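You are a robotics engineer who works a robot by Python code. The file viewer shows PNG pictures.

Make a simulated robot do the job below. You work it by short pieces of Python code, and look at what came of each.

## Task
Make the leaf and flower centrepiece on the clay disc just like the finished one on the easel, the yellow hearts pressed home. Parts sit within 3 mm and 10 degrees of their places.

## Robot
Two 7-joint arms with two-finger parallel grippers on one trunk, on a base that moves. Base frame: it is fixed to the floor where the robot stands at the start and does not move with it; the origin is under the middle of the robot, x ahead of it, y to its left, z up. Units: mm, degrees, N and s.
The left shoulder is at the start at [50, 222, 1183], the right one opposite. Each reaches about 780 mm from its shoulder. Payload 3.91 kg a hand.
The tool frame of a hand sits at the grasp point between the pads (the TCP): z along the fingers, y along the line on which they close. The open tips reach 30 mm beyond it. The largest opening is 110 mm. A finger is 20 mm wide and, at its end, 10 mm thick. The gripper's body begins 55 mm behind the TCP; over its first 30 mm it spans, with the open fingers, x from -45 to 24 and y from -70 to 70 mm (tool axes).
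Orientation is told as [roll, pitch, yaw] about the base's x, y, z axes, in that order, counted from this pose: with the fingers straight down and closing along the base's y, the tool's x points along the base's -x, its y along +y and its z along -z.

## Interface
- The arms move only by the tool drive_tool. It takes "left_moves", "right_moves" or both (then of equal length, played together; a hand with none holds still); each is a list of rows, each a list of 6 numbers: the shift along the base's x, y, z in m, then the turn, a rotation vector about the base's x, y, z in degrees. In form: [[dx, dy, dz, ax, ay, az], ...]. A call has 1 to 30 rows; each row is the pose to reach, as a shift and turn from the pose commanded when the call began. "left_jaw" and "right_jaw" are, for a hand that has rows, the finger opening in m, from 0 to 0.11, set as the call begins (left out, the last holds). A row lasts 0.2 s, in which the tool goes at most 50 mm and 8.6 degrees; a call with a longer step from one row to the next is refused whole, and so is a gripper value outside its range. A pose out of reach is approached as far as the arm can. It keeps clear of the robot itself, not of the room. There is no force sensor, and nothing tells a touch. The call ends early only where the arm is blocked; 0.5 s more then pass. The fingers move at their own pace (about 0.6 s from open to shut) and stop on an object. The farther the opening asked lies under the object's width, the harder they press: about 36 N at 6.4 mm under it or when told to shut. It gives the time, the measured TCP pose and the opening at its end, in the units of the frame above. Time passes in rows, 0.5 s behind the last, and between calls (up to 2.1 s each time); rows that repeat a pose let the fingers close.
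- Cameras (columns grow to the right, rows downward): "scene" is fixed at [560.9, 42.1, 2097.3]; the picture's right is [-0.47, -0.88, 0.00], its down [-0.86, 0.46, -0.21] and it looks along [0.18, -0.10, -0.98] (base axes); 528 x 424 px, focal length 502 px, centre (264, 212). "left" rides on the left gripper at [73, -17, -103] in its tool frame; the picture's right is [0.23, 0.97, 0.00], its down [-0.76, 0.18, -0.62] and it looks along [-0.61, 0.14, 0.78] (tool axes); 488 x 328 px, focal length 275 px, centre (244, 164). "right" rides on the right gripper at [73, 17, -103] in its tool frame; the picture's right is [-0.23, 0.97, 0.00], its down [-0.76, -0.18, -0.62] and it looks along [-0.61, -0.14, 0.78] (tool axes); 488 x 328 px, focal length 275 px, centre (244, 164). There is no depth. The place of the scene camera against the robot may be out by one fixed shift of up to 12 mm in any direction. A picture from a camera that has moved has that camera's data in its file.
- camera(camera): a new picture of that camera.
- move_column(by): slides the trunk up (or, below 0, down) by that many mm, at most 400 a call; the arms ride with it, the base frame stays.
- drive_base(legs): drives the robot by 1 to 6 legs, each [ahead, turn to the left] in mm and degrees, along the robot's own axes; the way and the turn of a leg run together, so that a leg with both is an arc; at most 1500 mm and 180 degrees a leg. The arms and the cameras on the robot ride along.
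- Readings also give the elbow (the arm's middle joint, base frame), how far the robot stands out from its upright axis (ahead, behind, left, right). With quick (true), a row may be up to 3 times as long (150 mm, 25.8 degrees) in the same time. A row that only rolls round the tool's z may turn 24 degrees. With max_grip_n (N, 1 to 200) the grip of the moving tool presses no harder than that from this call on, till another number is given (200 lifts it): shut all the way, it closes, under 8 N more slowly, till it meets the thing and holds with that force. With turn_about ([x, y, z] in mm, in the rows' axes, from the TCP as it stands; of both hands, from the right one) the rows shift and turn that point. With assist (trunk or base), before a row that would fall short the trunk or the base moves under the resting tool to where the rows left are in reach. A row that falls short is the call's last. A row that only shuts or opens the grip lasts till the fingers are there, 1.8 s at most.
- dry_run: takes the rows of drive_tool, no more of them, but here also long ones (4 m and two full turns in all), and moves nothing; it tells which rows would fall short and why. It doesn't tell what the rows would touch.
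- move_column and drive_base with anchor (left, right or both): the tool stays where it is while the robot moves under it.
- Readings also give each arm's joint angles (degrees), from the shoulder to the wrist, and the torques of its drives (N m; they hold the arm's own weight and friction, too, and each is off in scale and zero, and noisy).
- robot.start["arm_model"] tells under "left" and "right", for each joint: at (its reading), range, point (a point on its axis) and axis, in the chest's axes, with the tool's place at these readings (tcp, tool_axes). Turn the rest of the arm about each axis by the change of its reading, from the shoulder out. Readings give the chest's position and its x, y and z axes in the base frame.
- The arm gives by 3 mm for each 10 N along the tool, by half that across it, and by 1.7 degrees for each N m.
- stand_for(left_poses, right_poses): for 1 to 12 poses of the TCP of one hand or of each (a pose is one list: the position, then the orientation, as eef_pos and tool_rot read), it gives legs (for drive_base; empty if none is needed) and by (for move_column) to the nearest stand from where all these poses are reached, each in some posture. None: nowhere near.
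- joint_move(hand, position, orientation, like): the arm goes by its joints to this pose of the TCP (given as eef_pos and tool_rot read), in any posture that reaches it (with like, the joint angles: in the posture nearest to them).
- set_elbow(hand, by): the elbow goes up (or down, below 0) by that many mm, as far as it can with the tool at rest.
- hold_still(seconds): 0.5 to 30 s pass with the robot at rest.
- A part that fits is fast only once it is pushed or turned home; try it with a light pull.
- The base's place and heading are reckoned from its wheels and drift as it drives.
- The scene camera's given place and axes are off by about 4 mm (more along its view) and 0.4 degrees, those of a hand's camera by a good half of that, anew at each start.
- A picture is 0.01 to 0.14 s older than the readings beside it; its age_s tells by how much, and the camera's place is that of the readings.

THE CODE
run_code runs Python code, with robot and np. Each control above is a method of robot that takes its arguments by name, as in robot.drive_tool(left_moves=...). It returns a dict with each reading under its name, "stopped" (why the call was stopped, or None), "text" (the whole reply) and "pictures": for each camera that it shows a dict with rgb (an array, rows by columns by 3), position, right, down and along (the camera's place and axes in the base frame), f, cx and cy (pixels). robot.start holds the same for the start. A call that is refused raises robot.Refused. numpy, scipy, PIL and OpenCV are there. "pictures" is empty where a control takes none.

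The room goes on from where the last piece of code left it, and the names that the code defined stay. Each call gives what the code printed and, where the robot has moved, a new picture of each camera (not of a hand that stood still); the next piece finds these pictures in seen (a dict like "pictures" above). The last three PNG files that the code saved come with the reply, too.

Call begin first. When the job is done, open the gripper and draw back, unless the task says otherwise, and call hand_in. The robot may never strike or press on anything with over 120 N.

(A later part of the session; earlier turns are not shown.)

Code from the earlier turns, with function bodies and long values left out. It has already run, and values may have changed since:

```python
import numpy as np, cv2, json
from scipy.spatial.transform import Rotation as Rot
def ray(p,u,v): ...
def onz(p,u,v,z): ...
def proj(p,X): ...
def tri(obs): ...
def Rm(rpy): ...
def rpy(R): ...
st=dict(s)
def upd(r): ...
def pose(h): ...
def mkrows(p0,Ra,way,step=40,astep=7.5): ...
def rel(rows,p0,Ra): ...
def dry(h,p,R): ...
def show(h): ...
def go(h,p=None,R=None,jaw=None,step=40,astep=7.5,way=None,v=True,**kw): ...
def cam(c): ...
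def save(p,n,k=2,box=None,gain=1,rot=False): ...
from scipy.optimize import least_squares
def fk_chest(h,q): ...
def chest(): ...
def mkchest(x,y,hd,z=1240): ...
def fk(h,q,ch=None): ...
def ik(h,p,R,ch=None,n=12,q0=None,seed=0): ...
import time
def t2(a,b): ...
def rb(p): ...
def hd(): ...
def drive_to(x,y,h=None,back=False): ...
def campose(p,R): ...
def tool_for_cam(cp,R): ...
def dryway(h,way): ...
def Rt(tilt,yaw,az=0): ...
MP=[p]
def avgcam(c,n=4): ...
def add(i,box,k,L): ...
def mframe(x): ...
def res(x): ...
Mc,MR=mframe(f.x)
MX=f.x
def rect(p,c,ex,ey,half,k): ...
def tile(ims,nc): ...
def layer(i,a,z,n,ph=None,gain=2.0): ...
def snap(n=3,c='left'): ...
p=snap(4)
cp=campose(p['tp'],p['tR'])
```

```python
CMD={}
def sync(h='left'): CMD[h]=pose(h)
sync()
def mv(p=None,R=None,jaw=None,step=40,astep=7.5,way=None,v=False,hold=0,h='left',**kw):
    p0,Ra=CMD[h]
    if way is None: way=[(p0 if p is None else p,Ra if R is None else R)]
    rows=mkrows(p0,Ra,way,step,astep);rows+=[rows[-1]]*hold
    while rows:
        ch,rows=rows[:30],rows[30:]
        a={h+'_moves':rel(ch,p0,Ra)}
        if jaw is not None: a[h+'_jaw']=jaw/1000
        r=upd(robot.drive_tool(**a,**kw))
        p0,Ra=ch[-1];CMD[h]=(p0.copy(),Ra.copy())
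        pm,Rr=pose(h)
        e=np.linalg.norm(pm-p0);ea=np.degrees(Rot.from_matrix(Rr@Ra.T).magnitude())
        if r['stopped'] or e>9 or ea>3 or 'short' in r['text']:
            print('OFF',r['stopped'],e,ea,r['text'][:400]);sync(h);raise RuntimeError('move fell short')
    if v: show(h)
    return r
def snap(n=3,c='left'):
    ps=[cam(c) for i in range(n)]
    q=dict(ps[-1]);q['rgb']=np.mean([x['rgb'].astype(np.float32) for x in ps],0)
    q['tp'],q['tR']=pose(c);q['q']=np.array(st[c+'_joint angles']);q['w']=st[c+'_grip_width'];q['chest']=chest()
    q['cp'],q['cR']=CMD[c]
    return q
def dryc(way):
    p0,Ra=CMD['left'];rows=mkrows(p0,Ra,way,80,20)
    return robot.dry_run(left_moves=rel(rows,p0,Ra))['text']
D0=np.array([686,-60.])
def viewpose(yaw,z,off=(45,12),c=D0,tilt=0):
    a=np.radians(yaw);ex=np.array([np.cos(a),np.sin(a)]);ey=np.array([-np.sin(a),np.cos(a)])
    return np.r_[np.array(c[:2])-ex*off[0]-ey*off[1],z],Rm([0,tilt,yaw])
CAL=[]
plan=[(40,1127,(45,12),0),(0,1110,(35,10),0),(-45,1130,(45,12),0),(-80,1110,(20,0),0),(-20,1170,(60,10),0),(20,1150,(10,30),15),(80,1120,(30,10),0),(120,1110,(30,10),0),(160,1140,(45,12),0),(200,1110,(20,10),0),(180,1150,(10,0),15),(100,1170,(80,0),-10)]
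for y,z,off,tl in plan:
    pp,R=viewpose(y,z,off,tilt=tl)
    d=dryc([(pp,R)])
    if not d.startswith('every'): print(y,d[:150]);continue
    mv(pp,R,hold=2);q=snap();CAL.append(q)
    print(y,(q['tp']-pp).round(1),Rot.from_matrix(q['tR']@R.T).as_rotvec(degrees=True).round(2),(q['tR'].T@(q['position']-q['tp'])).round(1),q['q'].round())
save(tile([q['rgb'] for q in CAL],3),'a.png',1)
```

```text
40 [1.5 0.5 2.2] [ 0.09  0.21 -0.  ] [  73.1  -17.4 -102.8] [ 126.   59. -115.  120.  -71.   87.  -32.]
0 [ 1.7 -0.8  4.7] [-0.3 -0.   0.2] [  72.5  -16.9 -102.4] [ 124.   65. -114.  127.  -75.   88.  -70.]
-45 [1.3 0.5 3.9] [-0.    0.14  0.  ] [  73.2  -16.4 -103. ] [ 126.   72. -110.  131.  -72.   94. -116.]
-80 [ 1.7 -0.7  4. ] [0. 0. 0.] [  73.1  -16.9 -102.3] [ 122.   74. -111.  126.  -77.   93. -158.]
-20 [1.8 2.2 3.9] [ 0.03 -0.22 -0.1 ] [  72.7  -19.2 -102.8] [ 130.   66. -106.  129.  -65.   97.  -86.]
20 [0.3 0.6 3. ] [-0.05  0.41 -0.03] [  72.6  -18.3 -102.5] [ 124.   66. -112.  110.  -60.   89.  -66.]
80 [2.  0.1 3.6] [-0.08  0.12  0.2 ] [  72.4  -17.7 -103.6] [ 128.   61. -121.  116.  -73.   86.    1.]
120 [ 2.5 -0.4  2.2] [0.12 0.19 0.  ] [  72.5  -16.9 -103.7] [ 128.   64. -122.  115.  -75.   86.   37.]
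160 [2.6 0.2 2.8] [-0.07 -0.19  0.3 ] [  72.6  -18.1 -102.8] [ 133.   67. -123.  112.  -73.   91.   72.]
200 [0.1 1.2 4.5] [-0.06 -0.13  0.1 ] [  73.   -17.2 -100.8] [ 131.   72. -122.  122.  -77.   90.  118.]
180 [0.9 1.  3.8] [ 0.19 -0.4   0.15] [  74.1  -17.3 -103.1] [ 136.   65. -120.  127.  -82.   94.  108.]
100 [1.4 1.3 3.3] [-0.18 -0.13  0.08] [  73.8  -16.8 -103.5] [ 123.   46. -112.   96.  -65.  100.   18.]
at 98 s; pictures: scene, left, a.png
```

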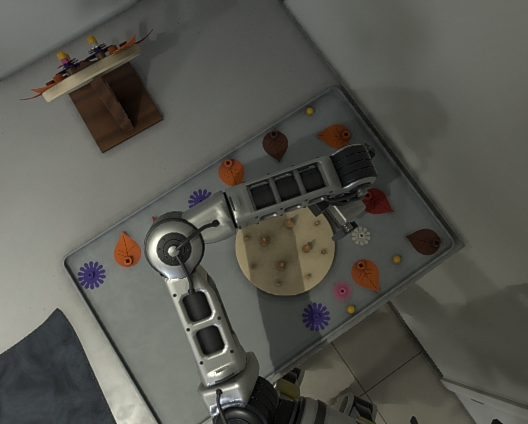

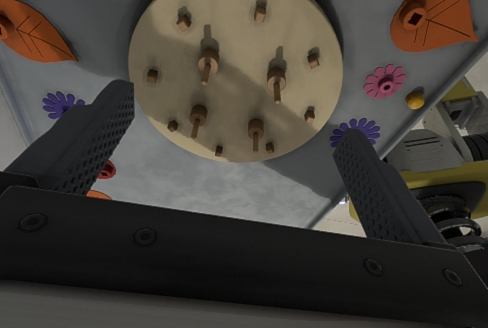

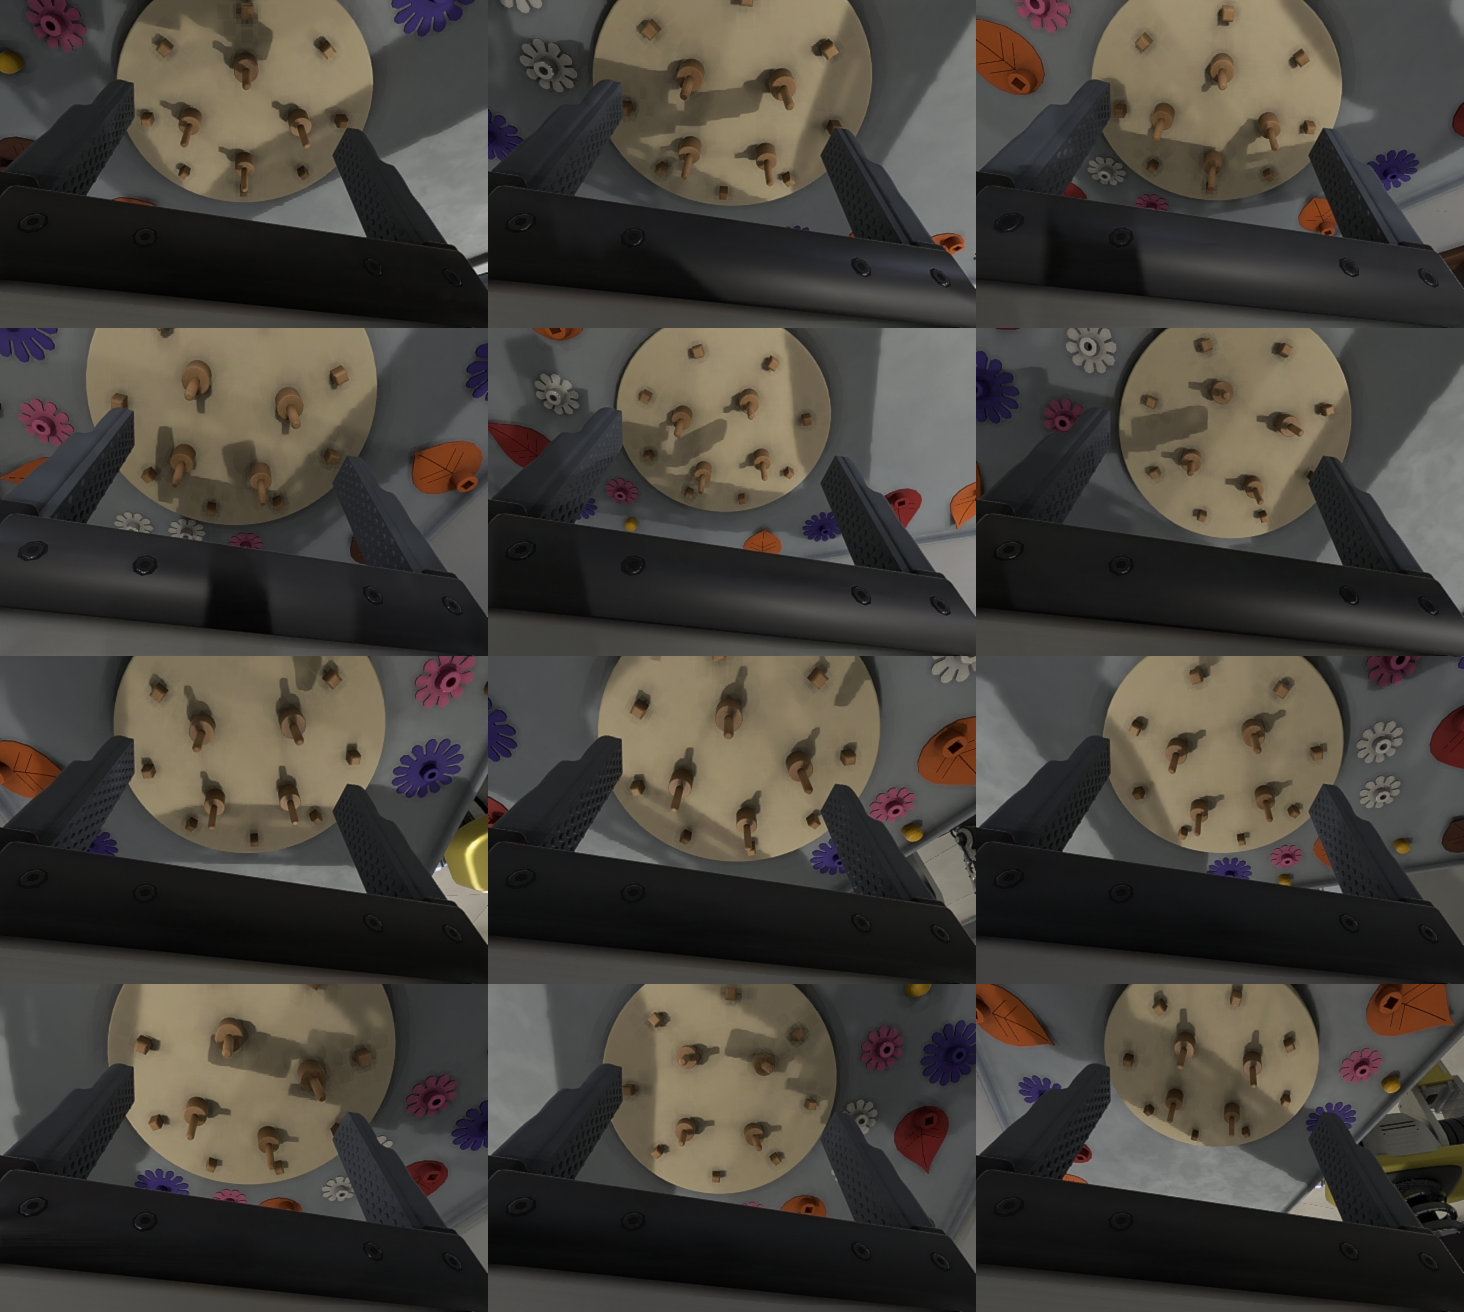

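```python
def Cm(p): return Rot.from_matrix(np.array([p['right'],p['down'],p['along']]).T).as_matrix()
CAMR=Rot.from_matrix(np.array([q['tR'].T@Cm(q) for q in CAL])).mean().as_matrix();CAMP=np.array([73,-17.,-103])
print(CAMR.T)
for q in CAL:
    R=Cm(q)@CAMR.T;t=q['position']-R@CAMP
    pf,Rf,_=fk('left',q['q'],q['chest'])
    print('cam-cmd',(t-q['cp']).round(2),Rot.from_matrix(R@q['cR'].T).as_rotvec(degrees=True).round(2),' cam-eef',(t-q['tp']).round(1),Rot.from_matrix(R@q['tR'].T).as_rotvec(degrees=True).round(2),'cam-fk',(t-pf).round(1))
def wood(im):
    im=im.astype(np.float32)+4
    return np.log(im[...,0]/im[...,1])
q=CAL[1]
save(np.repeat((wood(q['rgb'])*600)[...,None],3,2),'a.png',4,box=(90,0,400,220))
save(q,'b.png',4,box=(90,0,400,220),gain=1.3)
```

```text
[[ 2.26972178e-01  9.73901233e-01  1.40680120e-04]
 [-7.61598809e-01  1.77584145e-01 -6.23242429e-01]
 [-6.07001552e-01  1.41351550e-01  7.82028679e-01]]
cam-cmd [1.65 0.15 2.03] [0.08 0.19 0.05]  cam-eef [ 0.2 -0.4 -0.2] [-0.01 -0.01  0.05] cam-fk [ 0.5 -0.5  0.3]
cam-cmd [ 2.26 -0.72  4.12] [-0.27 -0.    0.13]  cam-eef [ 0.6  0.1 -0.6] [ 0.03 -0.   -0.07] cam-fk [ 0.8 -0.6  0.3]
cam-cmd [1.66 1.01 4.01] [-0.02  0.09 -0.02]  cam-eef [0.4 0.5 0.1] [-0.02 -0.05 -0.02] cam-fk [1.1 0.2 0.7]
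cam-cmd [ 1.85 -0.39  3.22] [ 0.07 -0.02  0.02]  cam-eef [ 0.2  0.3 -0.8] [ 0.07 -0.02  0.02] cam-fk [ 1.2 -0.7 -0.7]
cam-cmd [1.31 0.22 3.68] [ 0.07 -0.22  0.01]  cam-eef [-0.5 -2.  -0.2] [0.05 0.   0.11] cam-fk [ 0.8  0.3 -0.2]
cam-cmd [ 1.05 -0.34  2.5 ] [0.03 0.37 0.03]  cam-eef [ 0.7 -1.  -0.5] [ 0.07 -0.04  0.05] cam-fk [-0.3 -0.5 -1.5]
cam-cmd [2.58 0.45 4.13] [-0.14  0.16  0.25]  cam-eef [0.6 0.4 0.5] [-0.06  0.04  0.05] cam-fk [ 0.2 -0.8  0.4]
cam-cmd [ 2.48 -0.13  2.71] [ 0.08  0.03 -0.03]  cam-eef [-0.1  0.3  0.5] [-0.04 -0.15 -0.03] cam-fk [1.2 0.3 0.9]
cam-cmd [2.34 1.44 2.83] [-0.04 -0.05  0.3 ]  cam-eef [-0.3  1.2  0. ] [0.03 0.14 0.  ] cam-fk [ 0.   1.3 -0.6]
cam-cmd [0.12 1.32 2.25] [-0.03 -0.15  0.14]  cam-eef [-0.   0.2 -2.2] [ 0.03 -0.02  0.04] cam-fk [-0.3  0.1 -0.9]
cam-cmd [1.9  1.27 4.17] [ 0.18 -0.39  0.13]  cam-eef [1.  0.3 0.4] [-0.02  0.01 -0.02] cam-fk [ 1.4  1.5 -1.6]
cam-cmd [1.76 0.62 3.75] [-0.13 -0.18 -0.13]  cam-eef [ 0.4 -0.7  0.4] [ 0.05 -0.05 -0.22] cam-fk [ 0.6 -1.  -1.3]
at 98 s; pictures: a.png, b.png
```

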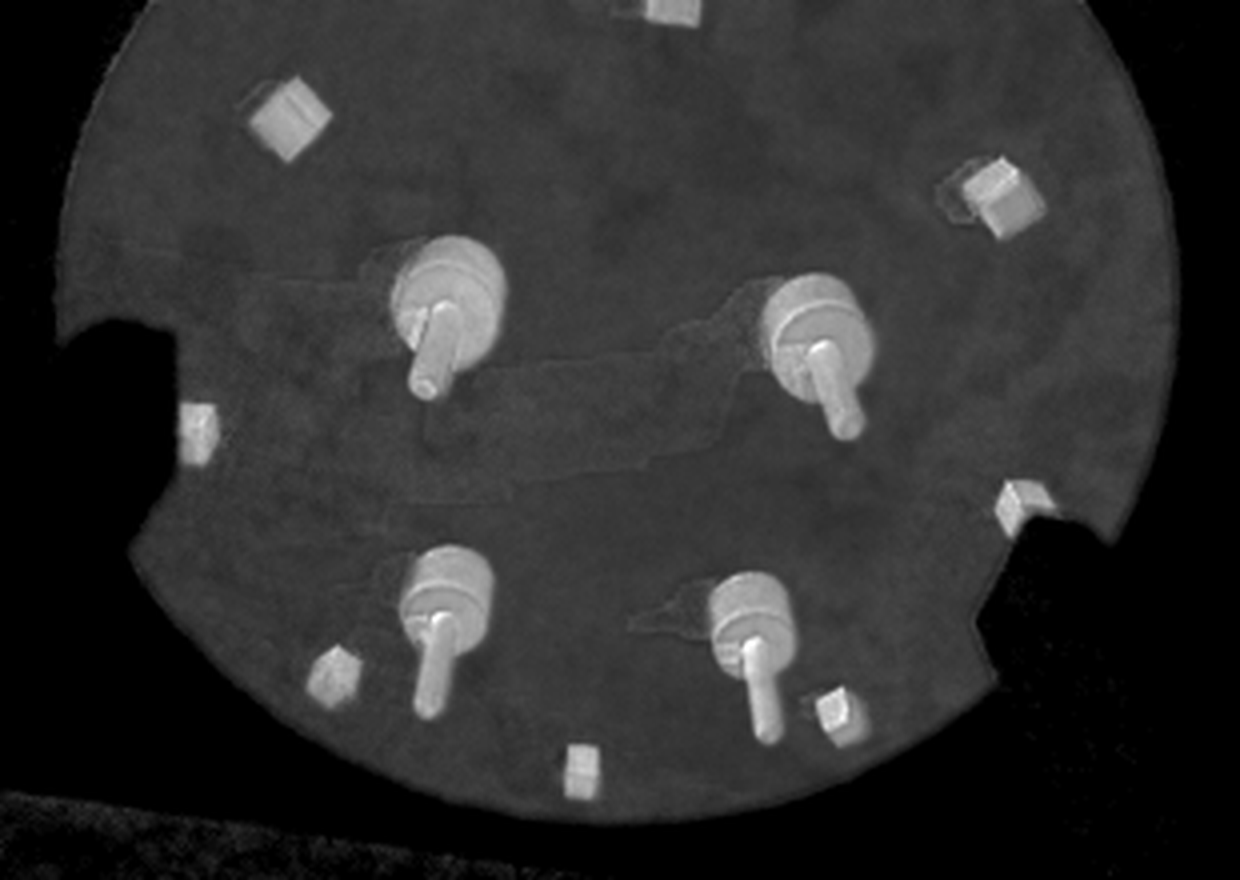

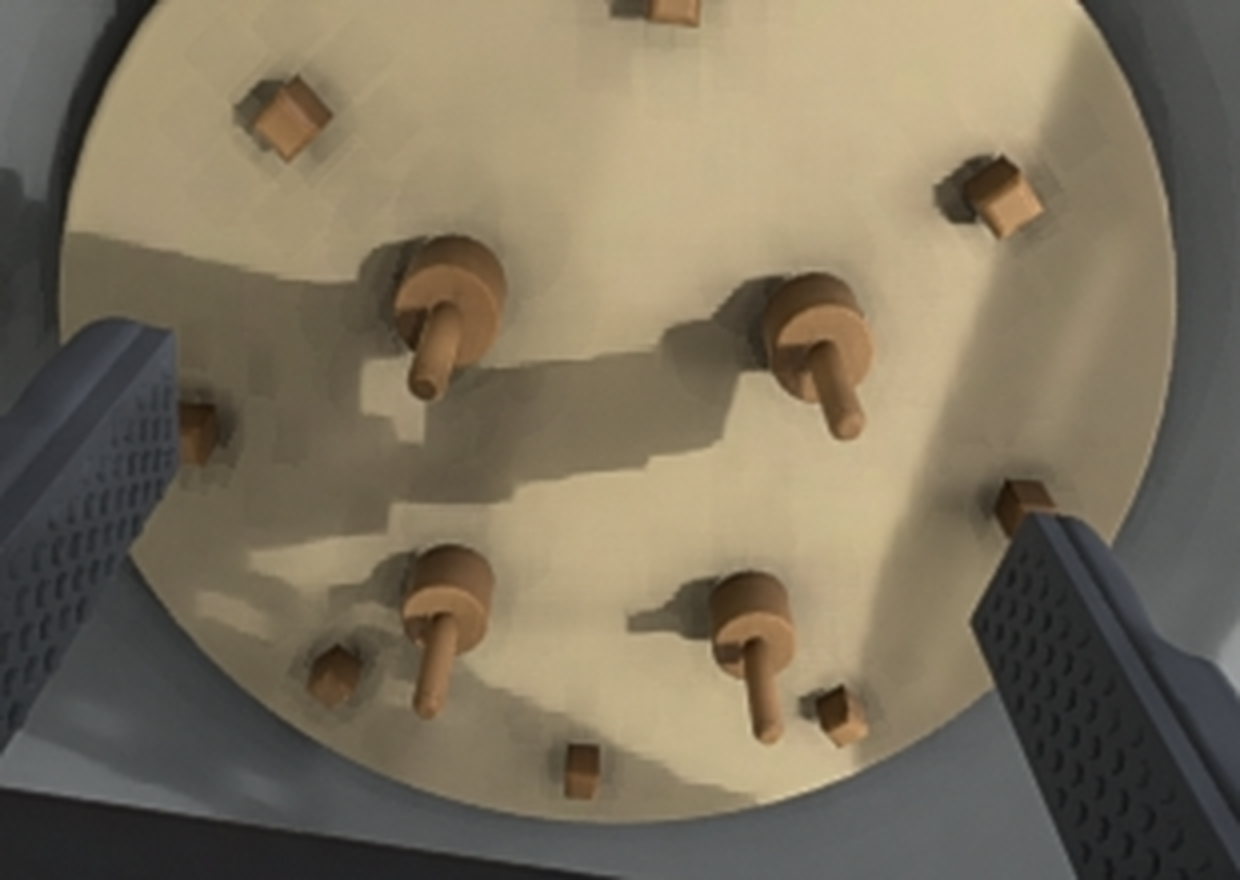

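```python
from scipy.spatial import ConvexHull
from scipy.ndimage import map_coordinates, gaussian_filter, gaussian_filter1d
K=dict(f=275.1,cx=244.,cy=164.,k1=0.)
def pc(Xc,K=K):
    x=Xc[...,0]/Xc[...,2];y=Xc[...,1]/Xc[...,2];d=1+K['k1']*(x*x+y*y)
    return np.stack([K['cx']+K['f']*x*d,K['cy']+K['f']*y*d],-1)
def Rz(a): return Rot.from_euler('z',a,degrees=True).as_matrix()
def ring(r,z,n=32,c=(0,0)):
    t=np.arange(n)*2*np.pi/n;return np.c_[c[0]+r*np.cos(t),c[1]+r*np.sin(t),np.full(n,z)]
G0=dict(rp=83.,pw=3.5,ph=10.,rq=46.,cr=9.,ch=16.,nr=2.7,nh=46.)
def discprims(G):
    out=[]
    for k in range(8):
        b=np.array([[G['rp']+i*G['pw'],j*G['pw'],z] for i in(-1,1) for j in(-1,1) for z in (0,G['ph'])]);out.append(b@Rz(45*k).T)
    for k in range(4):
        c=G['rq']*np.array([np.cos(np.pi/4+k*np.pi/2),np.sin(np.pi/4+k*np.pi/2)])
        out.append(np.r_[ring(G['cr'],0,32,c),ring(G['cr'],G['ch'],32,c)])
        out.append(np.r_[ring(G['nr'],G['ch'],16,c),ring(G['nr'],G['nh']-1.5,16,c),ring(G['nr']-1,G['nh'],16,c)])
    return out
def hullsamples(prims,R,t,sp=1.5,Kk=K):
    # R,t: object->camera ; returns idx a, idx b, frac, uv, normal, prim id
    A=[];B=[];F=[];U=[];N=[];I=[];o=0
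    for k,P in enumerate(prims):
        Xc=P@R.T+t
        if Xc[:,2].min()>20:
            uv=pc(Xc,Kk);hv=ConvexHull(uv).vertices;nx=np.roll(hv,-1)
            e=uv[nx]-uv[hv];L=np.linalg.norm(e,axis=1);cs=np.r_[0,np.cumsum(L)]
            ss=np.arange(sp/2,cs[-1],sp);j=np.searchsorted(cs,ss)-1;fr=(ss-cs[j])/L[j]
            if len(P)<=8:
                ok=(fr*L[j]>0.8)&((1-fr)*L[j]>0.8);j=j[ok];fr=fr[ok]
            X=Xc[hv[j]]*(1-fr[:,None])+Xc[nx[j]]*fr[:,None]
            A.append(hv[j]+o);B.append(nx[j]+o);F.append(fr);U.append(pc(X,Kk));N.append(np.c_[e[j,1],-e[j,0]]/L[j,None]);I.append(np.full(len(j),k))
        o+=len(P)
    return [np.concatenate(x) for x in (A,B,F,U,N,I)]
def samp(m,uv): return map_coordinates(m,[uv[...,1]-.5,uv[...,0]-.5],order=1,mode='nearest')
def findedge(cm,U,N,d,fin,fout,minstep=2):
    ts=np.arange(-d-1.5,d+1.51,0.25)
    pr=samp(cm,U[:,None]+ts[None,:,None]*N[:,None])
    g=-gaussian_filter1d(pr,2,axis=1,order=1,mode='nearest')*4
    gw=g*np.exp(-(ts/(1.5*d))**2)[None];gw[:,np.abs(ts)>d]=-1e9
    j=gw.argmax(1);i=np.arange(len(j))
    # local centroid
    w=np.clip(g-0.4*g[i,j][:,None],0,None)*(np.abs(ts[None]-ts[j][:,None])<=1.25)
    te=(w*ts).sum(1)/(w.sum(1)+1e-9)
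    E=U+te[:,None]*N
    ok=(g[i,j]>minstep)&(np.abs(ts[j])<d-.01)&fin(E-1.3*N)&fout(E+2.0*N)&(E[:,0]>3)&(E[:,0]<485)&(E[:,1]>3)&(E[:,1]<325)
    return E,ok
def woodobs(q,prims,R,t,d,Kk=K):
    im=q['rgb']
    if 'wd' not in q: q['wd']=wood(im);q['wc']=im[...,0]-1.11*im[...,1];q['wb']=np.log((im[...,1]+4)/(im[...,2]+4))
    A,B,F,U,N,I=hullsamples(prims,R,t,Kk=Kk)
    E,ok=findedge(q['wc'],U,N,d,lambda x:(samp(q['wd'],x)>0.21)&(samp(q['wd'],x)<0.48),lambda x:(samp(q['wd'],x)<0.18)&(samp(q['wd'],x)>0.05))
    return A[ok],B[ok],F[ok],E[ok],N[ok],I[ok]
def eres(V,ob,R,t,Kk=K):
    A,B,F,E,N=ob[:5];X=V[A]*(1-F[:,None])+V[B]*F[:,None]
    return ((pc(X@R.T+t,Kk)-E)*N).sum(1)
def overlay(q,prims,R,t,box=(0,0,488,328),k=4,ob=None,gain=1.3,col=(0,255,0)):
    im=np.clip(q['rgb'][box[1]:box[3],box[0]:box[2]]*gain,0,255).astype(np.uint8)
    im=cv2.resize(im,None,fx=k,fy=k,interpolation=cv2.INTER_CUBIC)
    for P in prims:
        uv=pc(P@R.T+t);hv=ConvexHull(uv).vertices
        cv2.polylines(im,[np.round(((uv[hv]-box[:2])*k-.5)*16).astype(np.int32)],True,col,1,cv2.LINE_AA,4)
    if ob is not None:
        for e in ob[3]: cv2.circle(im,tuple(np.round((e-box[:2])*k-.5).astype(int)),1,(255,0,0),-1)
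    return im
q=CAL[1]
cl=[(288,125),(1008,208),(582,783),(333,688)]
for u,v in cl: print(onz(q,u/4+90,v/4,1020).round(1))
for u,v in [(426,388),(848,427),(428,707),(768,732)]: print(onz(q,u/4+90,v/4,1056).round(1))
```

```text
[ 636.4 -131.  1020. ]
[ 621.2   -9.2 1020. ]
[ 775.   -51.3 1020. ]
[ 758.  -114.8 1020. ]
[ 659.9 -100.1 1056. ]
[ 650.9  -33.3 1056. ]
[ 726.1  -91.4 1056. ]
[ 717.   -25.1 1056. ]
at 98 s; pictures: none, as the robot has not moved
```

```python
def rv(x): return Rot.from_rotvec(x,degrees=True).as_matrix()
def o2c(Cp,CR,c,Ro): return CR.T@Ro, CR.T@(c-Cp)
def pnp(q,prims,R,t,ds=(5,3,2,1.5),Kk=K,obsf=None,prior=(3,0.3)):
    V=np.vstack(prims);R0_,t0_=R,t;x=np.zeros(6)
    def ap(x): dR=rv(x[3:]);return dR@R0_,dR@t0_+x[:3]
    for d in ds:
        R,t=ap(x);ob=(obsf or woodobs)(q,prims,R,t,d,Kk)
        f=least_squares(lambda x:np.r_[eres(V,ob,*ap(x),Kk),x[:3]/prior[0],x[3:]/prior[1]],x,loss='soft_l1',f_scale=0.4);x=f.x
    return *ap(x),ob,f.fun[:-6]
dc=np.array([688.5,-62.4,1010.]);dth=7.5
prims=discprims(G0)
for q in CAL:
    R,t=o2c(q['position'],Cm(q),dc,Rz(dth))
    R,t,ob,e=pnp(q,prims,R,t,prior=(5,1));q['R'],q['t']=R,t
    print(len(e),e.std().round(2),(q['position']+Cm(q)@t).round(1),Rot.from_matrix(Cm(q)@R).as_rotvec(degrees=True).round(2))
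gk=list(G0)
def bundle(CAL,G,Kk,iters=3):
    for it in range(iters):
        pr=discprims(G);obs_=[woodobs(q,pr,q['R'],q['t'],1.5,Kk) for q in CAL]
        def un(x):
            g=dict(zip(gk,x[:8]));g['rp']=G['rp'];kk=dict(Kk);kk['k1']=x[8];kk['f']=x[9]
            return g,kk,x[10:].reshape(-1,6)
        def F(x):
            g,kk,ps=un(x);V=np.vstack(discprims(g))
            return np.concatenate([eres(V,ob,rv(d[3:])@q['R'],rv(d[3:])@q['t']+d[:3],kk) for q,ob,d in zip(CAL,obs_,ps)]+[[x[0]-G['rp']]])
        f=least_squares(F,np.r_[[G[k] for k in gk],Kk['k1'],Kk['f'],np.zeros(6*len(CAL))],loss='soft_l1',f_scale=0.3,x_scale='jac',max_nfev=12)
        G,Kk,ps=un(f.x)
        for q,d in zip(CAL,ps): q['R'],q['t']=rv(d[3:])@q['R'],rv(d[3:])@q['t']+d[:3]
        print({k:round(v,2) for k,v in G.items()},Kk,f.fun.std())
    return G,Kk
t0=time.time();G,K2=bundle(CAL,G0,K,2);print(time.time()-t0)
q=CAL[1];save(overlay(q,discprims(G),q['R'],q['t'],(100,0,400,210),5),'a.png',1)
```

```text
422 0.45 [ 685.7  -62.8 1018.7] [ 0.3  -0.51  7.39]
464 0.54 [ 685.   -63.4 1018.5] [-0.17 -0.45  7.39]
442 0.46 [ 683.6  -61.7 1019. ] [-0.36 -0.16  7.44]
438 0.5 [ 684.2  -62.  1018. ] [-0.44  0.03  7.37]
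374 0.46 [ 683.8  -63.2 1018.6] [-0.28 -0.22  7.2 ]
327 0.41 [ 685.6  -63.6 1018.8] [-0.13 -0.09  7.35]
389 0.44 [ 686.8  -62.5 1019.8] [ 0.41 -0.14  7.41]
416 0.49 [ 687.3  -62.2 1019.3] [0.36 0.16 7.3 ]
422 0.46 [ 686.   -60.2 1018.4] [0.28 0.4  7.51]
398 0.5 [ 684.8  -60.3 1017. ] [-0.31  0.87  7.33]
368 0.45 [ 685.8  -60.1 1019.2] [-0.09  0.    7.5 ]
342 0.35 [ 687.4  -64.3 1018.8] [-0.36 -0.35  7.32]
{'rp': 83.0, 'pw': np.float64(3.79), 'ph': np.float64(10.43), 'rq': np.float64(46.03), 'cr': np.float64(8.8), 'ch': np.float64(16.01), 'nr': np.float64(2.83), 'nh': np.float64(43.33)} {'f': np.float64(276.12444668717893), 'cx': 244.0, 'cy': 164.0, 'k1': np.float64(0.005641935409303365)} 0.2592577913398344
{'rp': 83.0, 'pw': np.float64(3.81), 'ph': np.float64(10.46), 'rq': np.float64(46.02), 'cr': np.float64(8.79), 'ch': np.float64(16.0), 'nr': np.float64(2.87), 'nh': np.float64(43.05)} {'f': np.float64(276.1798024194099), 'cx': 244.0, 'cy': 164.0, 'k1': np.float64(0.005947835721168648)} 0.23623395662844598
2.8603475093841553
at 98 s; pictures: a.png
```

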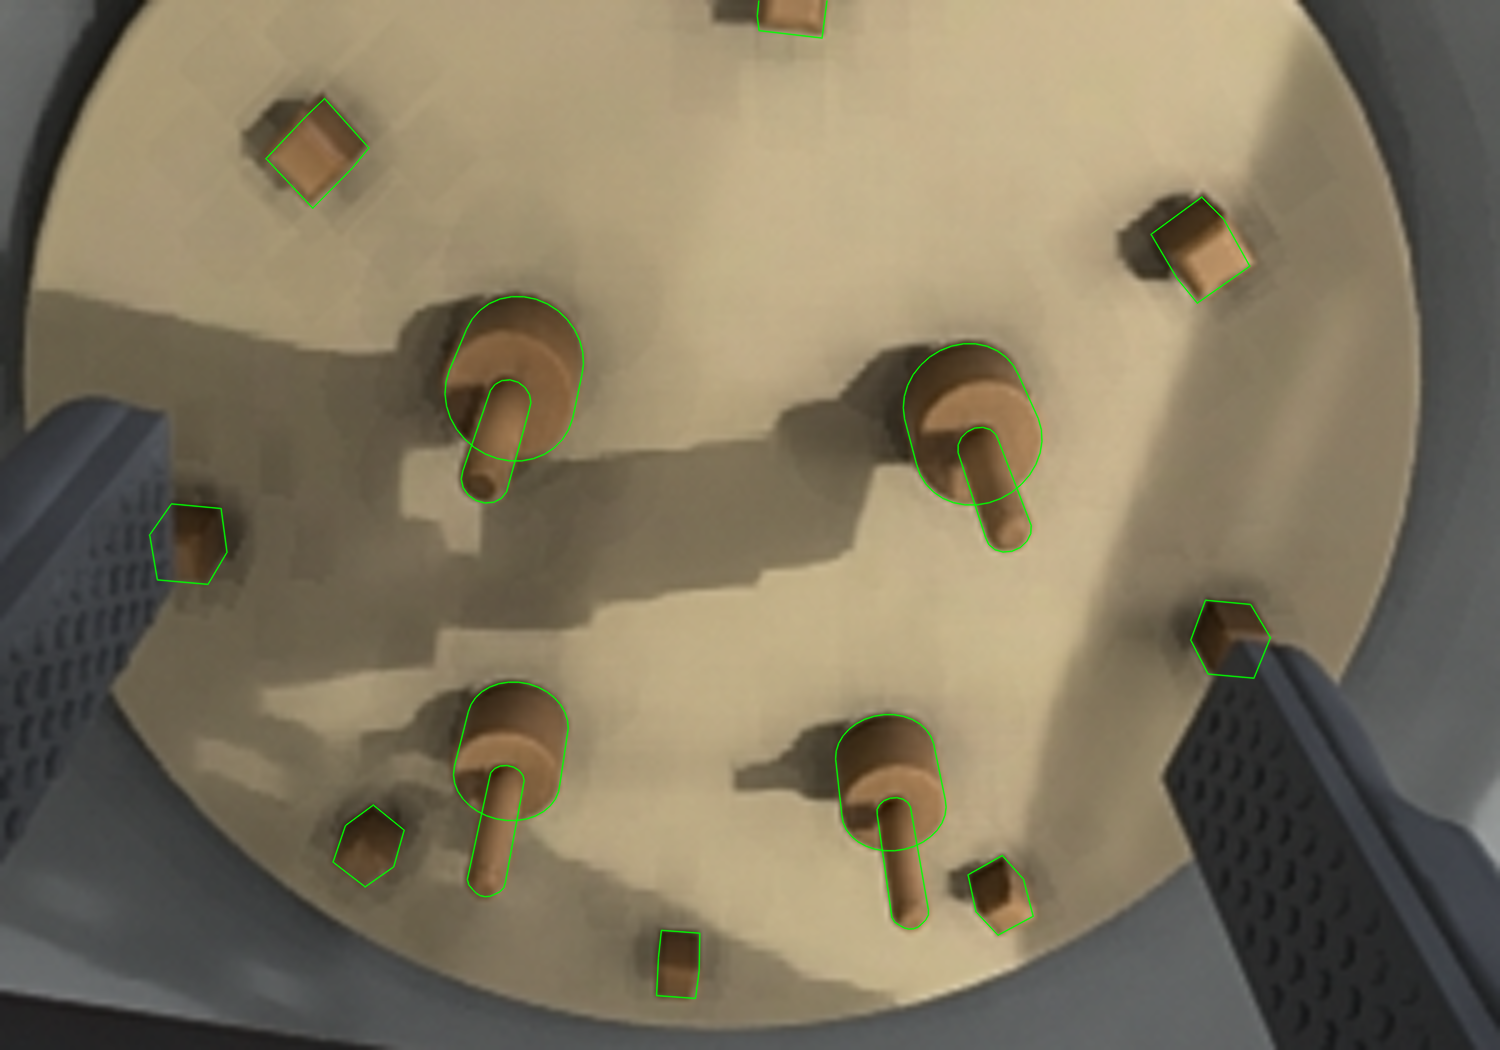

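```python
G=dict(G);prims=discprims(G);DV=np.vstack(prims)
for q in CAL:
    q['R'],q['t'],ob,e=pnp(q,prims,q['R'],q['t'],ds=(1.5,1.5),prior=(50,10))
def toolsrc(q,src):
    if src=='cam': R=Cm(q)@CAMR.T;return q['position']-R@CAMP,R
    if src=='eef': return q['tp'],q['tR']
    if src=='cmd': return q['cp'],q['cR']
    if src=='fk': return fk('left',q['q'],q['chest'])[:2]
    if src=='avg':
        a=toolsrc(q,'cam');b=toolsrc(q,'eef');return (a[0]+b[0])/2,Rot.from_matrix([a[1],b[1]]).mean().as_matrix()
def handeye(CAL,src,fs=True):
    def F(x,raw=False):
        XR=rv(x[3:6])@CAMR;XP=CAMP+x[:3];Ro=rv([x[9],x[10],0])@Rz(x[11]);o=[]
        for q in CAL:
            tp,tR=toolsrc(q,src)
            CR=Ro@q['R'].T;Cp=x[6:9]-CR@q['t']*x[12]
            R=CR@XR.T;p=Cp-R@XP
            # residual expressed at the disc centre
            dcv=tp+tR@(XP+XR@q['t']*x[12])-x[6:9]
            o.append(np.r_[dcv,Rot.from_matrix(tR@R.T).as_rotvec(degrees=True)])
        o=np.array(o)
        if raw: return o
        return np.r_[(o/[.6,.6,.6,.12,.12,.12]).ravel(),x[:3]/2.5,x[3:6]/.3,x[9:11]/.1,(x[12]-1)/(0.02 if fs else 1e-5)]
    f=least_squares(F,np.r_[np.zeros(6),686,-62,1018,0,0,7.4,1]);cov=np.linalg.inv(f.jac.T@f.jac)
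    return f.x,F(f.x,True),np.sqrt(np.diag(cov))
np.set_printoptions(suppress=True,linewidth=170)
for src in('cam','eef','avg','cmd','fk'):
    x,o,sd=handeye(CAL,src);print(src,x.round(3),'\n   std',o.std(0).round(2))
print(sd.round(3))
print(handeye(CAL,'cam')[1].round(2))
```

```text
cam [   0.508    0.65     1.565   -0.225   -0.151    0.08   685.329  -61.829 1016.129   -0.008   -0.02     7.295    1.008] 
   std [0.28 0.48 0.49 0.07 0.07 0.08]
eef [  -0.422    0.614    3.169   -0.221   -0.149    0.134  685.085  -61.877 1016.589   -0.023   -0.008    7.244    0.999] 
   std [0.4  0.63 0.45 0.1  0.09 0.12]
avg [   0.043    0.633    2.369   -0.223   -0.15     0.107  685.207  -61.853 1016.357   -0.015   -0.014    7.269    1.004] 
   std [0.26 0.48 0.32 0.08 0.07 0.09]
cmd [  -0.268    0.026    4.977   -0.223   -0.047   -0.051  683.574  -62.276 1010.258   -0.013    0.       7.352    1.003] 
   std [0.51 0.43 0.71 0.14 0.15 0.1 ]
fk [   1.278    0.354    1.543   -0.222   -0.137    0.148  684.734  -61.86  1014.886   -0.039   -0.012    7.238    1.015] 
   std [0.47 0.67 0.58 0.07 0.06 0.07]
[0.644 0.453 1.551 0.035 0.035 0.203 0.176 0.177 1.34  0.033 0.033 0.205 0.005]
[[-0.09  0.59  0.17  0.06 -0.05 -0.01]
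 [ 0.21 -0.13  0.37 -0.06  0.03 -0.02]
 [-0.03  0.58  0.29  0.01 -0.02  0.07]
 [ 0.3  -0.5  -0.47  0.08 -0.    0.03]
 [-0.   -0.16 -0.27 -0.03  0.02 -0.18]
 [-0.13 -0.06 -0.1  -0.09  0.04 -0.06]
 [ 0.11  0.33  0.86  0.11 -0.    0.04]
 [ 0.34 -0.48  0.7   0.03  0.02 -0.08]
 [-0.57  0.51 -0.1   0.11  0.07  0.13]
 [-0.48  0.19 -0.9  -0.07  0.09  0.09]
 [ 0.26  0.21  0.01 -0.11 -0.18  0.02]
 [ 0.09 -1.07 -0.56 -0.04 -0.03 -0.02]]
at 98 s; pictures: none, as the robot has not moved
```

```python
x,o,sd=handeye(CAL,'avg')
XR=rv(x[3:6])@CAMR;XP=CAMP+x[:3];DC=x[6:9].copy();DTH=x[11]
def tray_(u,v): 
    d=XR@np.array([(u-244)/275.1,(v-164)/275.1,1]);return XP,d
for (u,v),y in [((401,250),-55),((403,352),-55),((1043,385),55),((998,467),55)]:
    o,d=tray_(u/3,v/3);print((o+d*(y-o[1])/d[1]).round(1))
m=np.mean([q['rgb'] for q in CAL],0)
save(np.hstack([m[70:140,70:150],m[115:185,320:400]]),'a.png',9,gain=1.8)
def camw(q):
    tp,tR=toolsrc(q,'avg');return tp+tR@XP,tR@XR
def asp(Cp,CR,q): return dict(position=Cp,right=CR[:,0],down=CR[:,1],along=CR[:,2],f=275.1,cx=244.,cy=164.,rgb=q['rgb'])
def vis(q): # camera pose from disc fit
    CR=Rz(DTH)@q['R'].T;return DC-CR@q['t'],CR
def top(p,c,half,k,gain=1.3):
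    return np.clip(rect(p,np.array(c,float),np.array([1.,0,0]),np.array([0,1.,0]),half,k)*gain,0,255).astype(np.uint8)
mv([690,-30,1200],Rm([0,0,60]))
mv(jaw=40,hold=3);q=snap();save(q,'b.png',3,gain=1.4);print(q['w'])
```

```text
[ 11.3 -55.   24.2]
[ -7.2 -55.   24.2]
[10.7 55.  25.2]
[-8.1 55.  25.3]
39.5
at 101 s; pictures: scene, left, a.png, b.png
```

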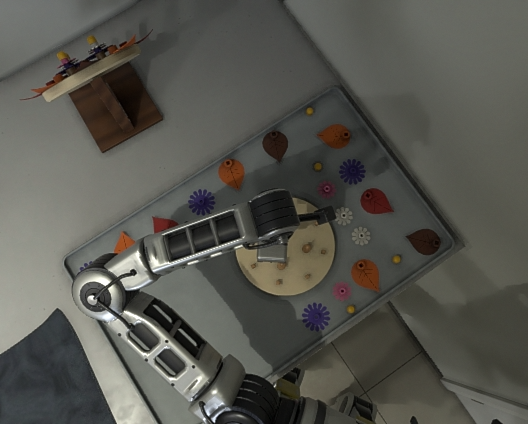

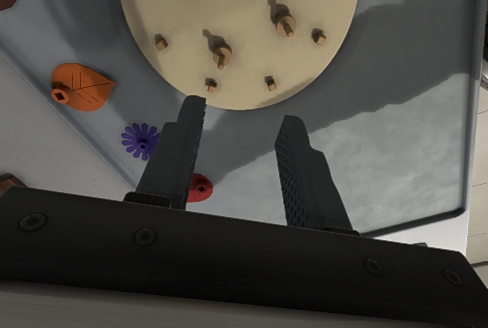

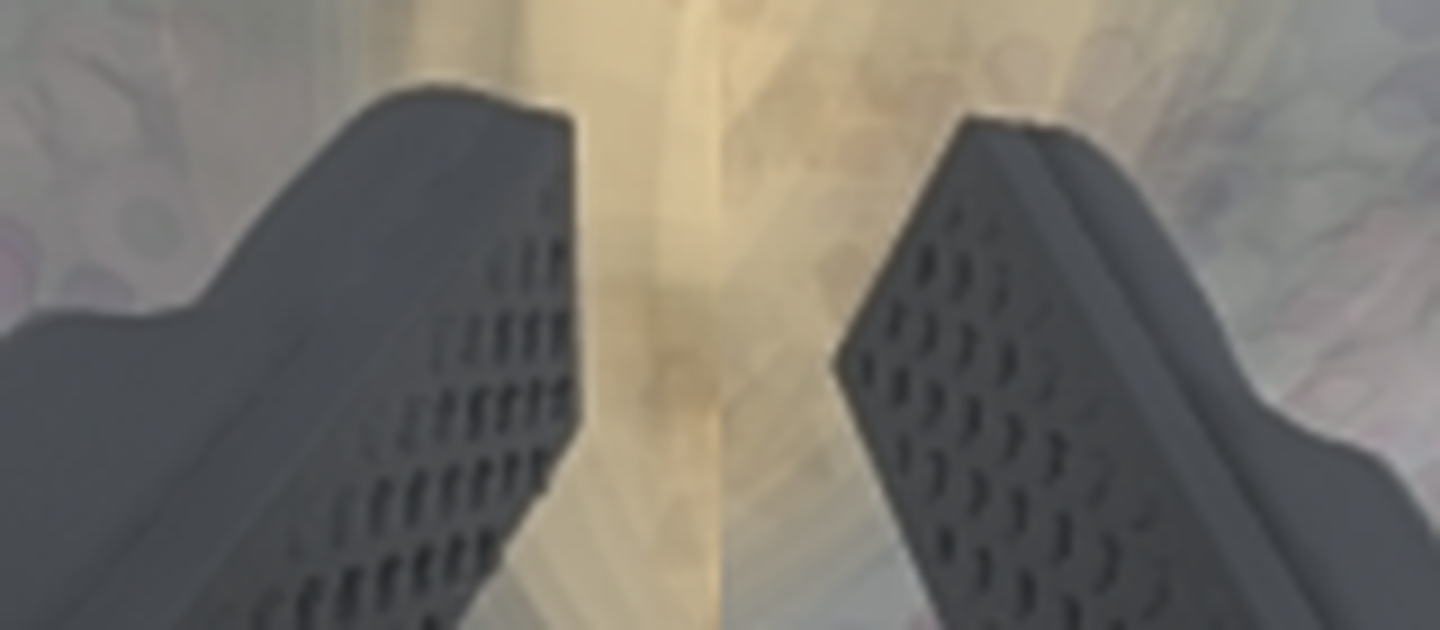

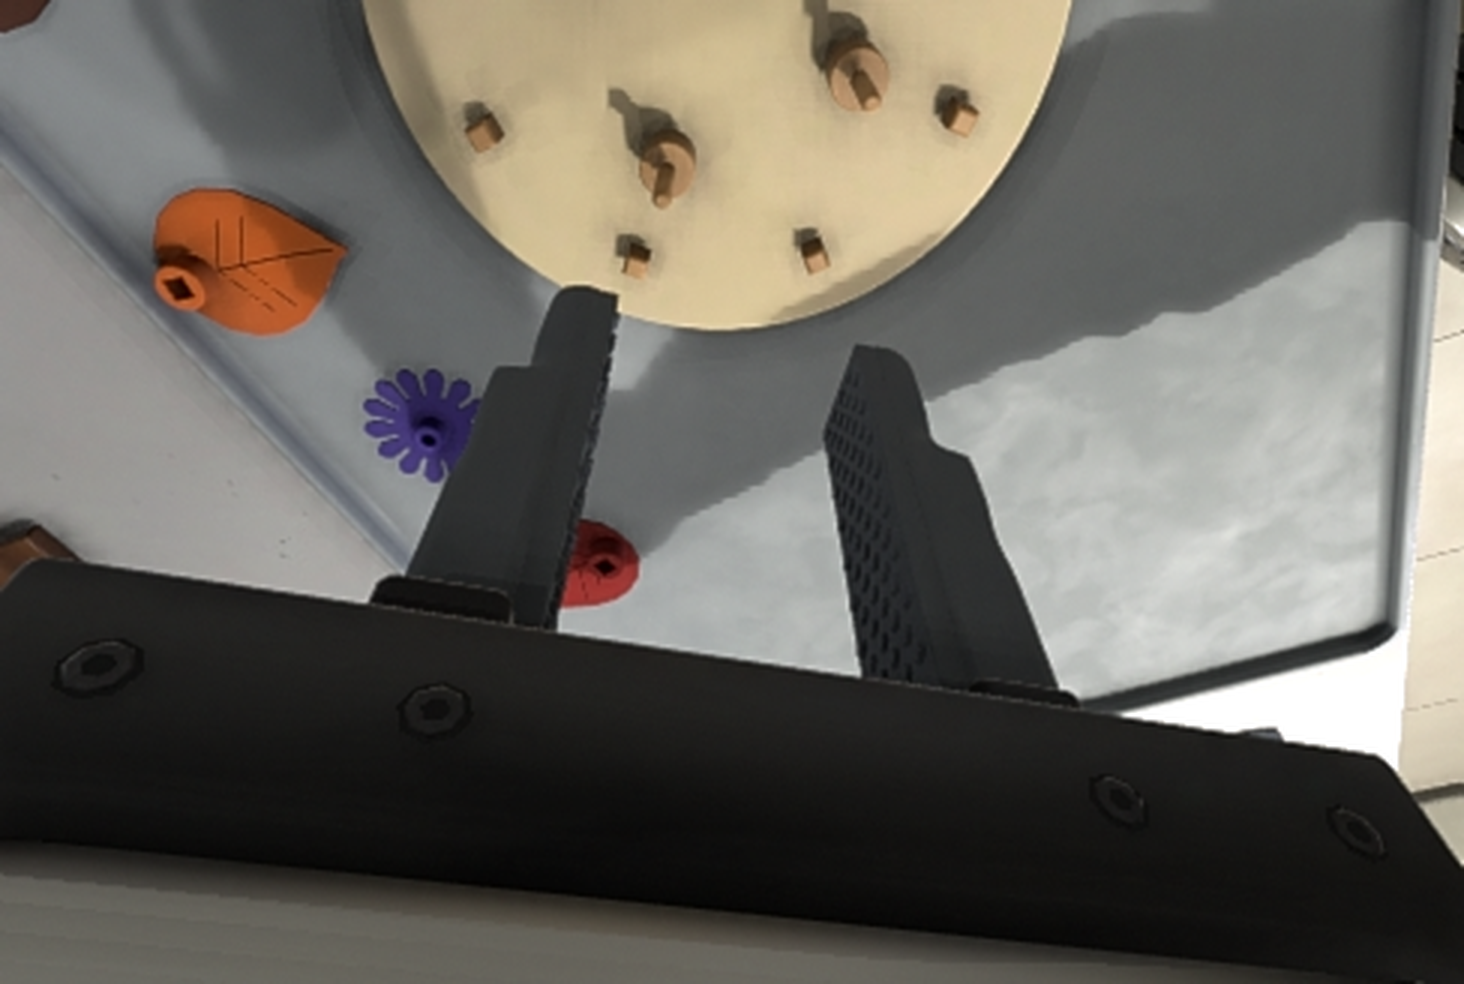

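```python
def pt(X): return pc((np.array(X)-XP)@XR)
def F(x):
    xx,z,e,y0,xf=x
    return np.r_[pt([xx,y0+55+e,z])-[347.8,128.0],pt([xx,y0+20+e,z])-[285.7,115.3],pt([xx,y0-55-e,z])-[133.6,83.3],pt([xx,y0-20-e,z])-[205.7,98],pt([xf,y0+55+e,z])-[332.7,155.6],pt([xf,y0-55-e,z])-[134.5,117],pt([xf,y0+20+e,z])-[274.7,145.7]]
f=least_squares(F,[10,28,1,0,-10]);print(f.x.round(2),f.fun.round(2))
TIPZ=f.x[1]
# tray height: triangulate purple flower petal plane / hub tops from the calibration views
PV=[asp(*vis(q),q) for q in CAL]
def tops(c,idx,half=40,k=5): return [top(PV[i],c,half,k,1.6) for i in idx]
for n,c in dict(pk1=(540,-126),w1=(627,-222),pu1=(519,-55),or1=(565,-200)).items():
    print(n,[i for i,p in enumerate(PV) if 20<proj(p,[*c,1000])[0]<468 and 15<proj(p,[*c,1000])[1]<190])
save(tile(tops((540,-126,998),[2,6,7,9,10,11,8,3]),4),'a.png',1)
```

```text
[ 9.96 27.13  0.98  0.03 -9.31] [-0.16 -0.01  0.16 -0.24 -0.07 -0.09  0.13  0.33 -0.11  0.18 -0.25  0.74  0.3  -0.97]
pk1 [3, 6, 7, 11]
w1 [2, 4, 8, 10]
pu1 [6, 11]
or1 [2, 3, 8]
at 101 s; pictures: a.png
```

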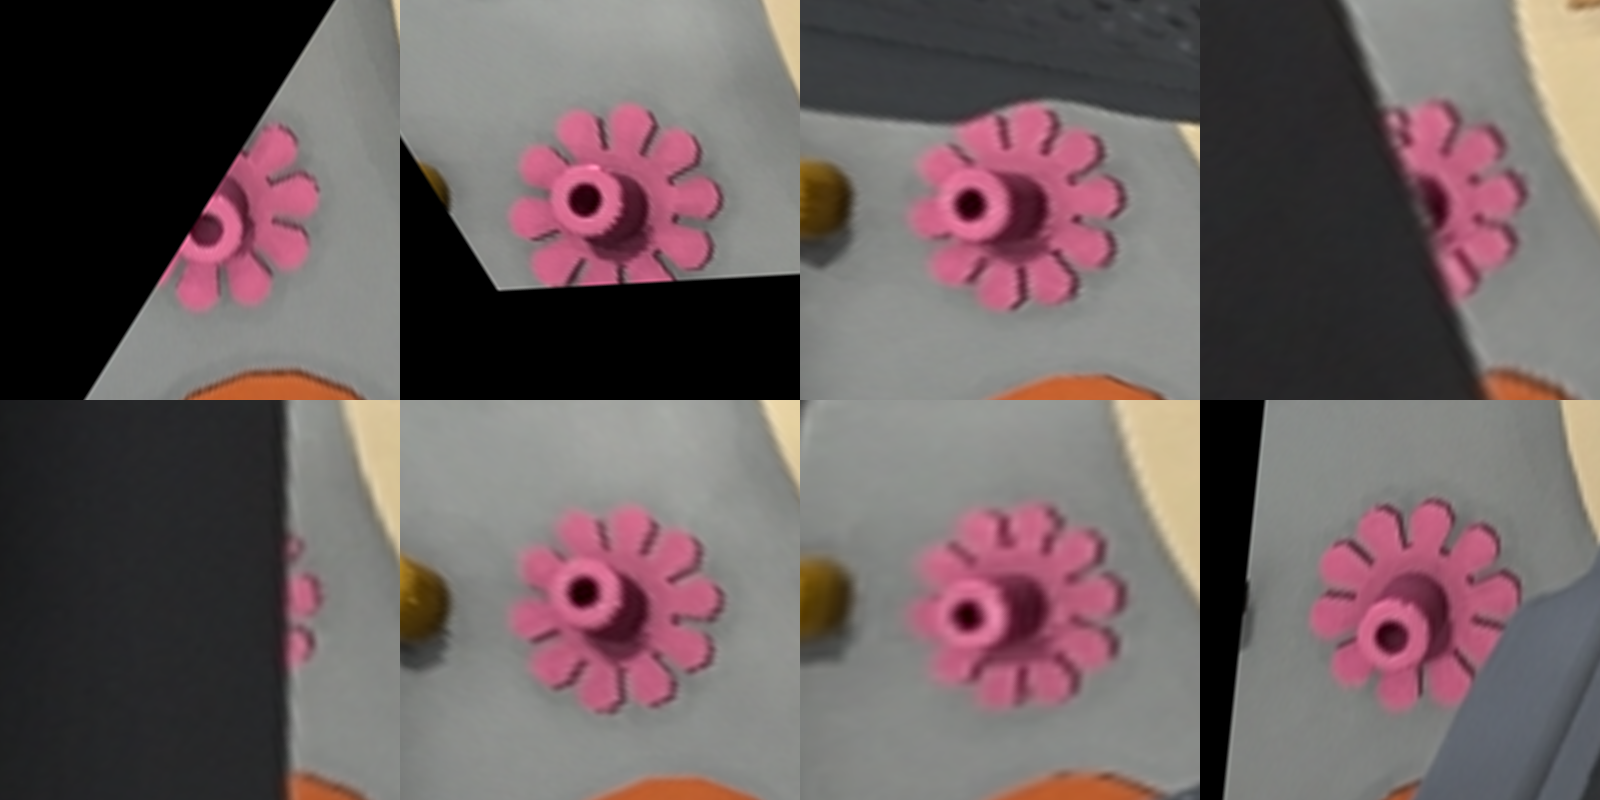

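```python
def trirect(c,L,half=40,k=5):
    o=[]
    for p,u,v in L:
        X=np.array(c,float)+[u/k-half,half-v/k,0];o.append((p,*proj(p,X)))
    return tri(o)
print(trirect((540,-126,998),[(PV[2],206,228),(PV[6],184,199),(PV[7],170,204),(PV[11],183,193),(PV[8],166,215),(PV[3],191,236)]))
def rot_way(p,yaw):
    return [(np.array(p,float),Rm([0,0,yaw]))]
SV=[]
def look(c,yaw,z=1100,off=(15,8),jaw=110):
    pp,R=viewpose(yaw,z,off,c);mv(pp,R,jaw=jaw,hold=2);q=snap();SV.append(q);return asp(*camw(q),q)
A=[look((838,150),y,1075,(10,8)) for y in (60,-20,140)]
save(tile([top(p,(845,150,998),60,4.2) for p in A],3),'b.png',1)
save(A[0],'c.png',3,gain=1.2)
```

```text
(array([ 542.47913866, -127.21336517, 1005.94169687]), [array([-0.4, -0.1]), array([-0. , -0.1]), array([ 0.1, -0.1]), array([-0.2,  0.3]), array([ 0. , -0.2]), array([-0., -0.])])
at 111 s; pictures: scene, left, b.png, c.png
```

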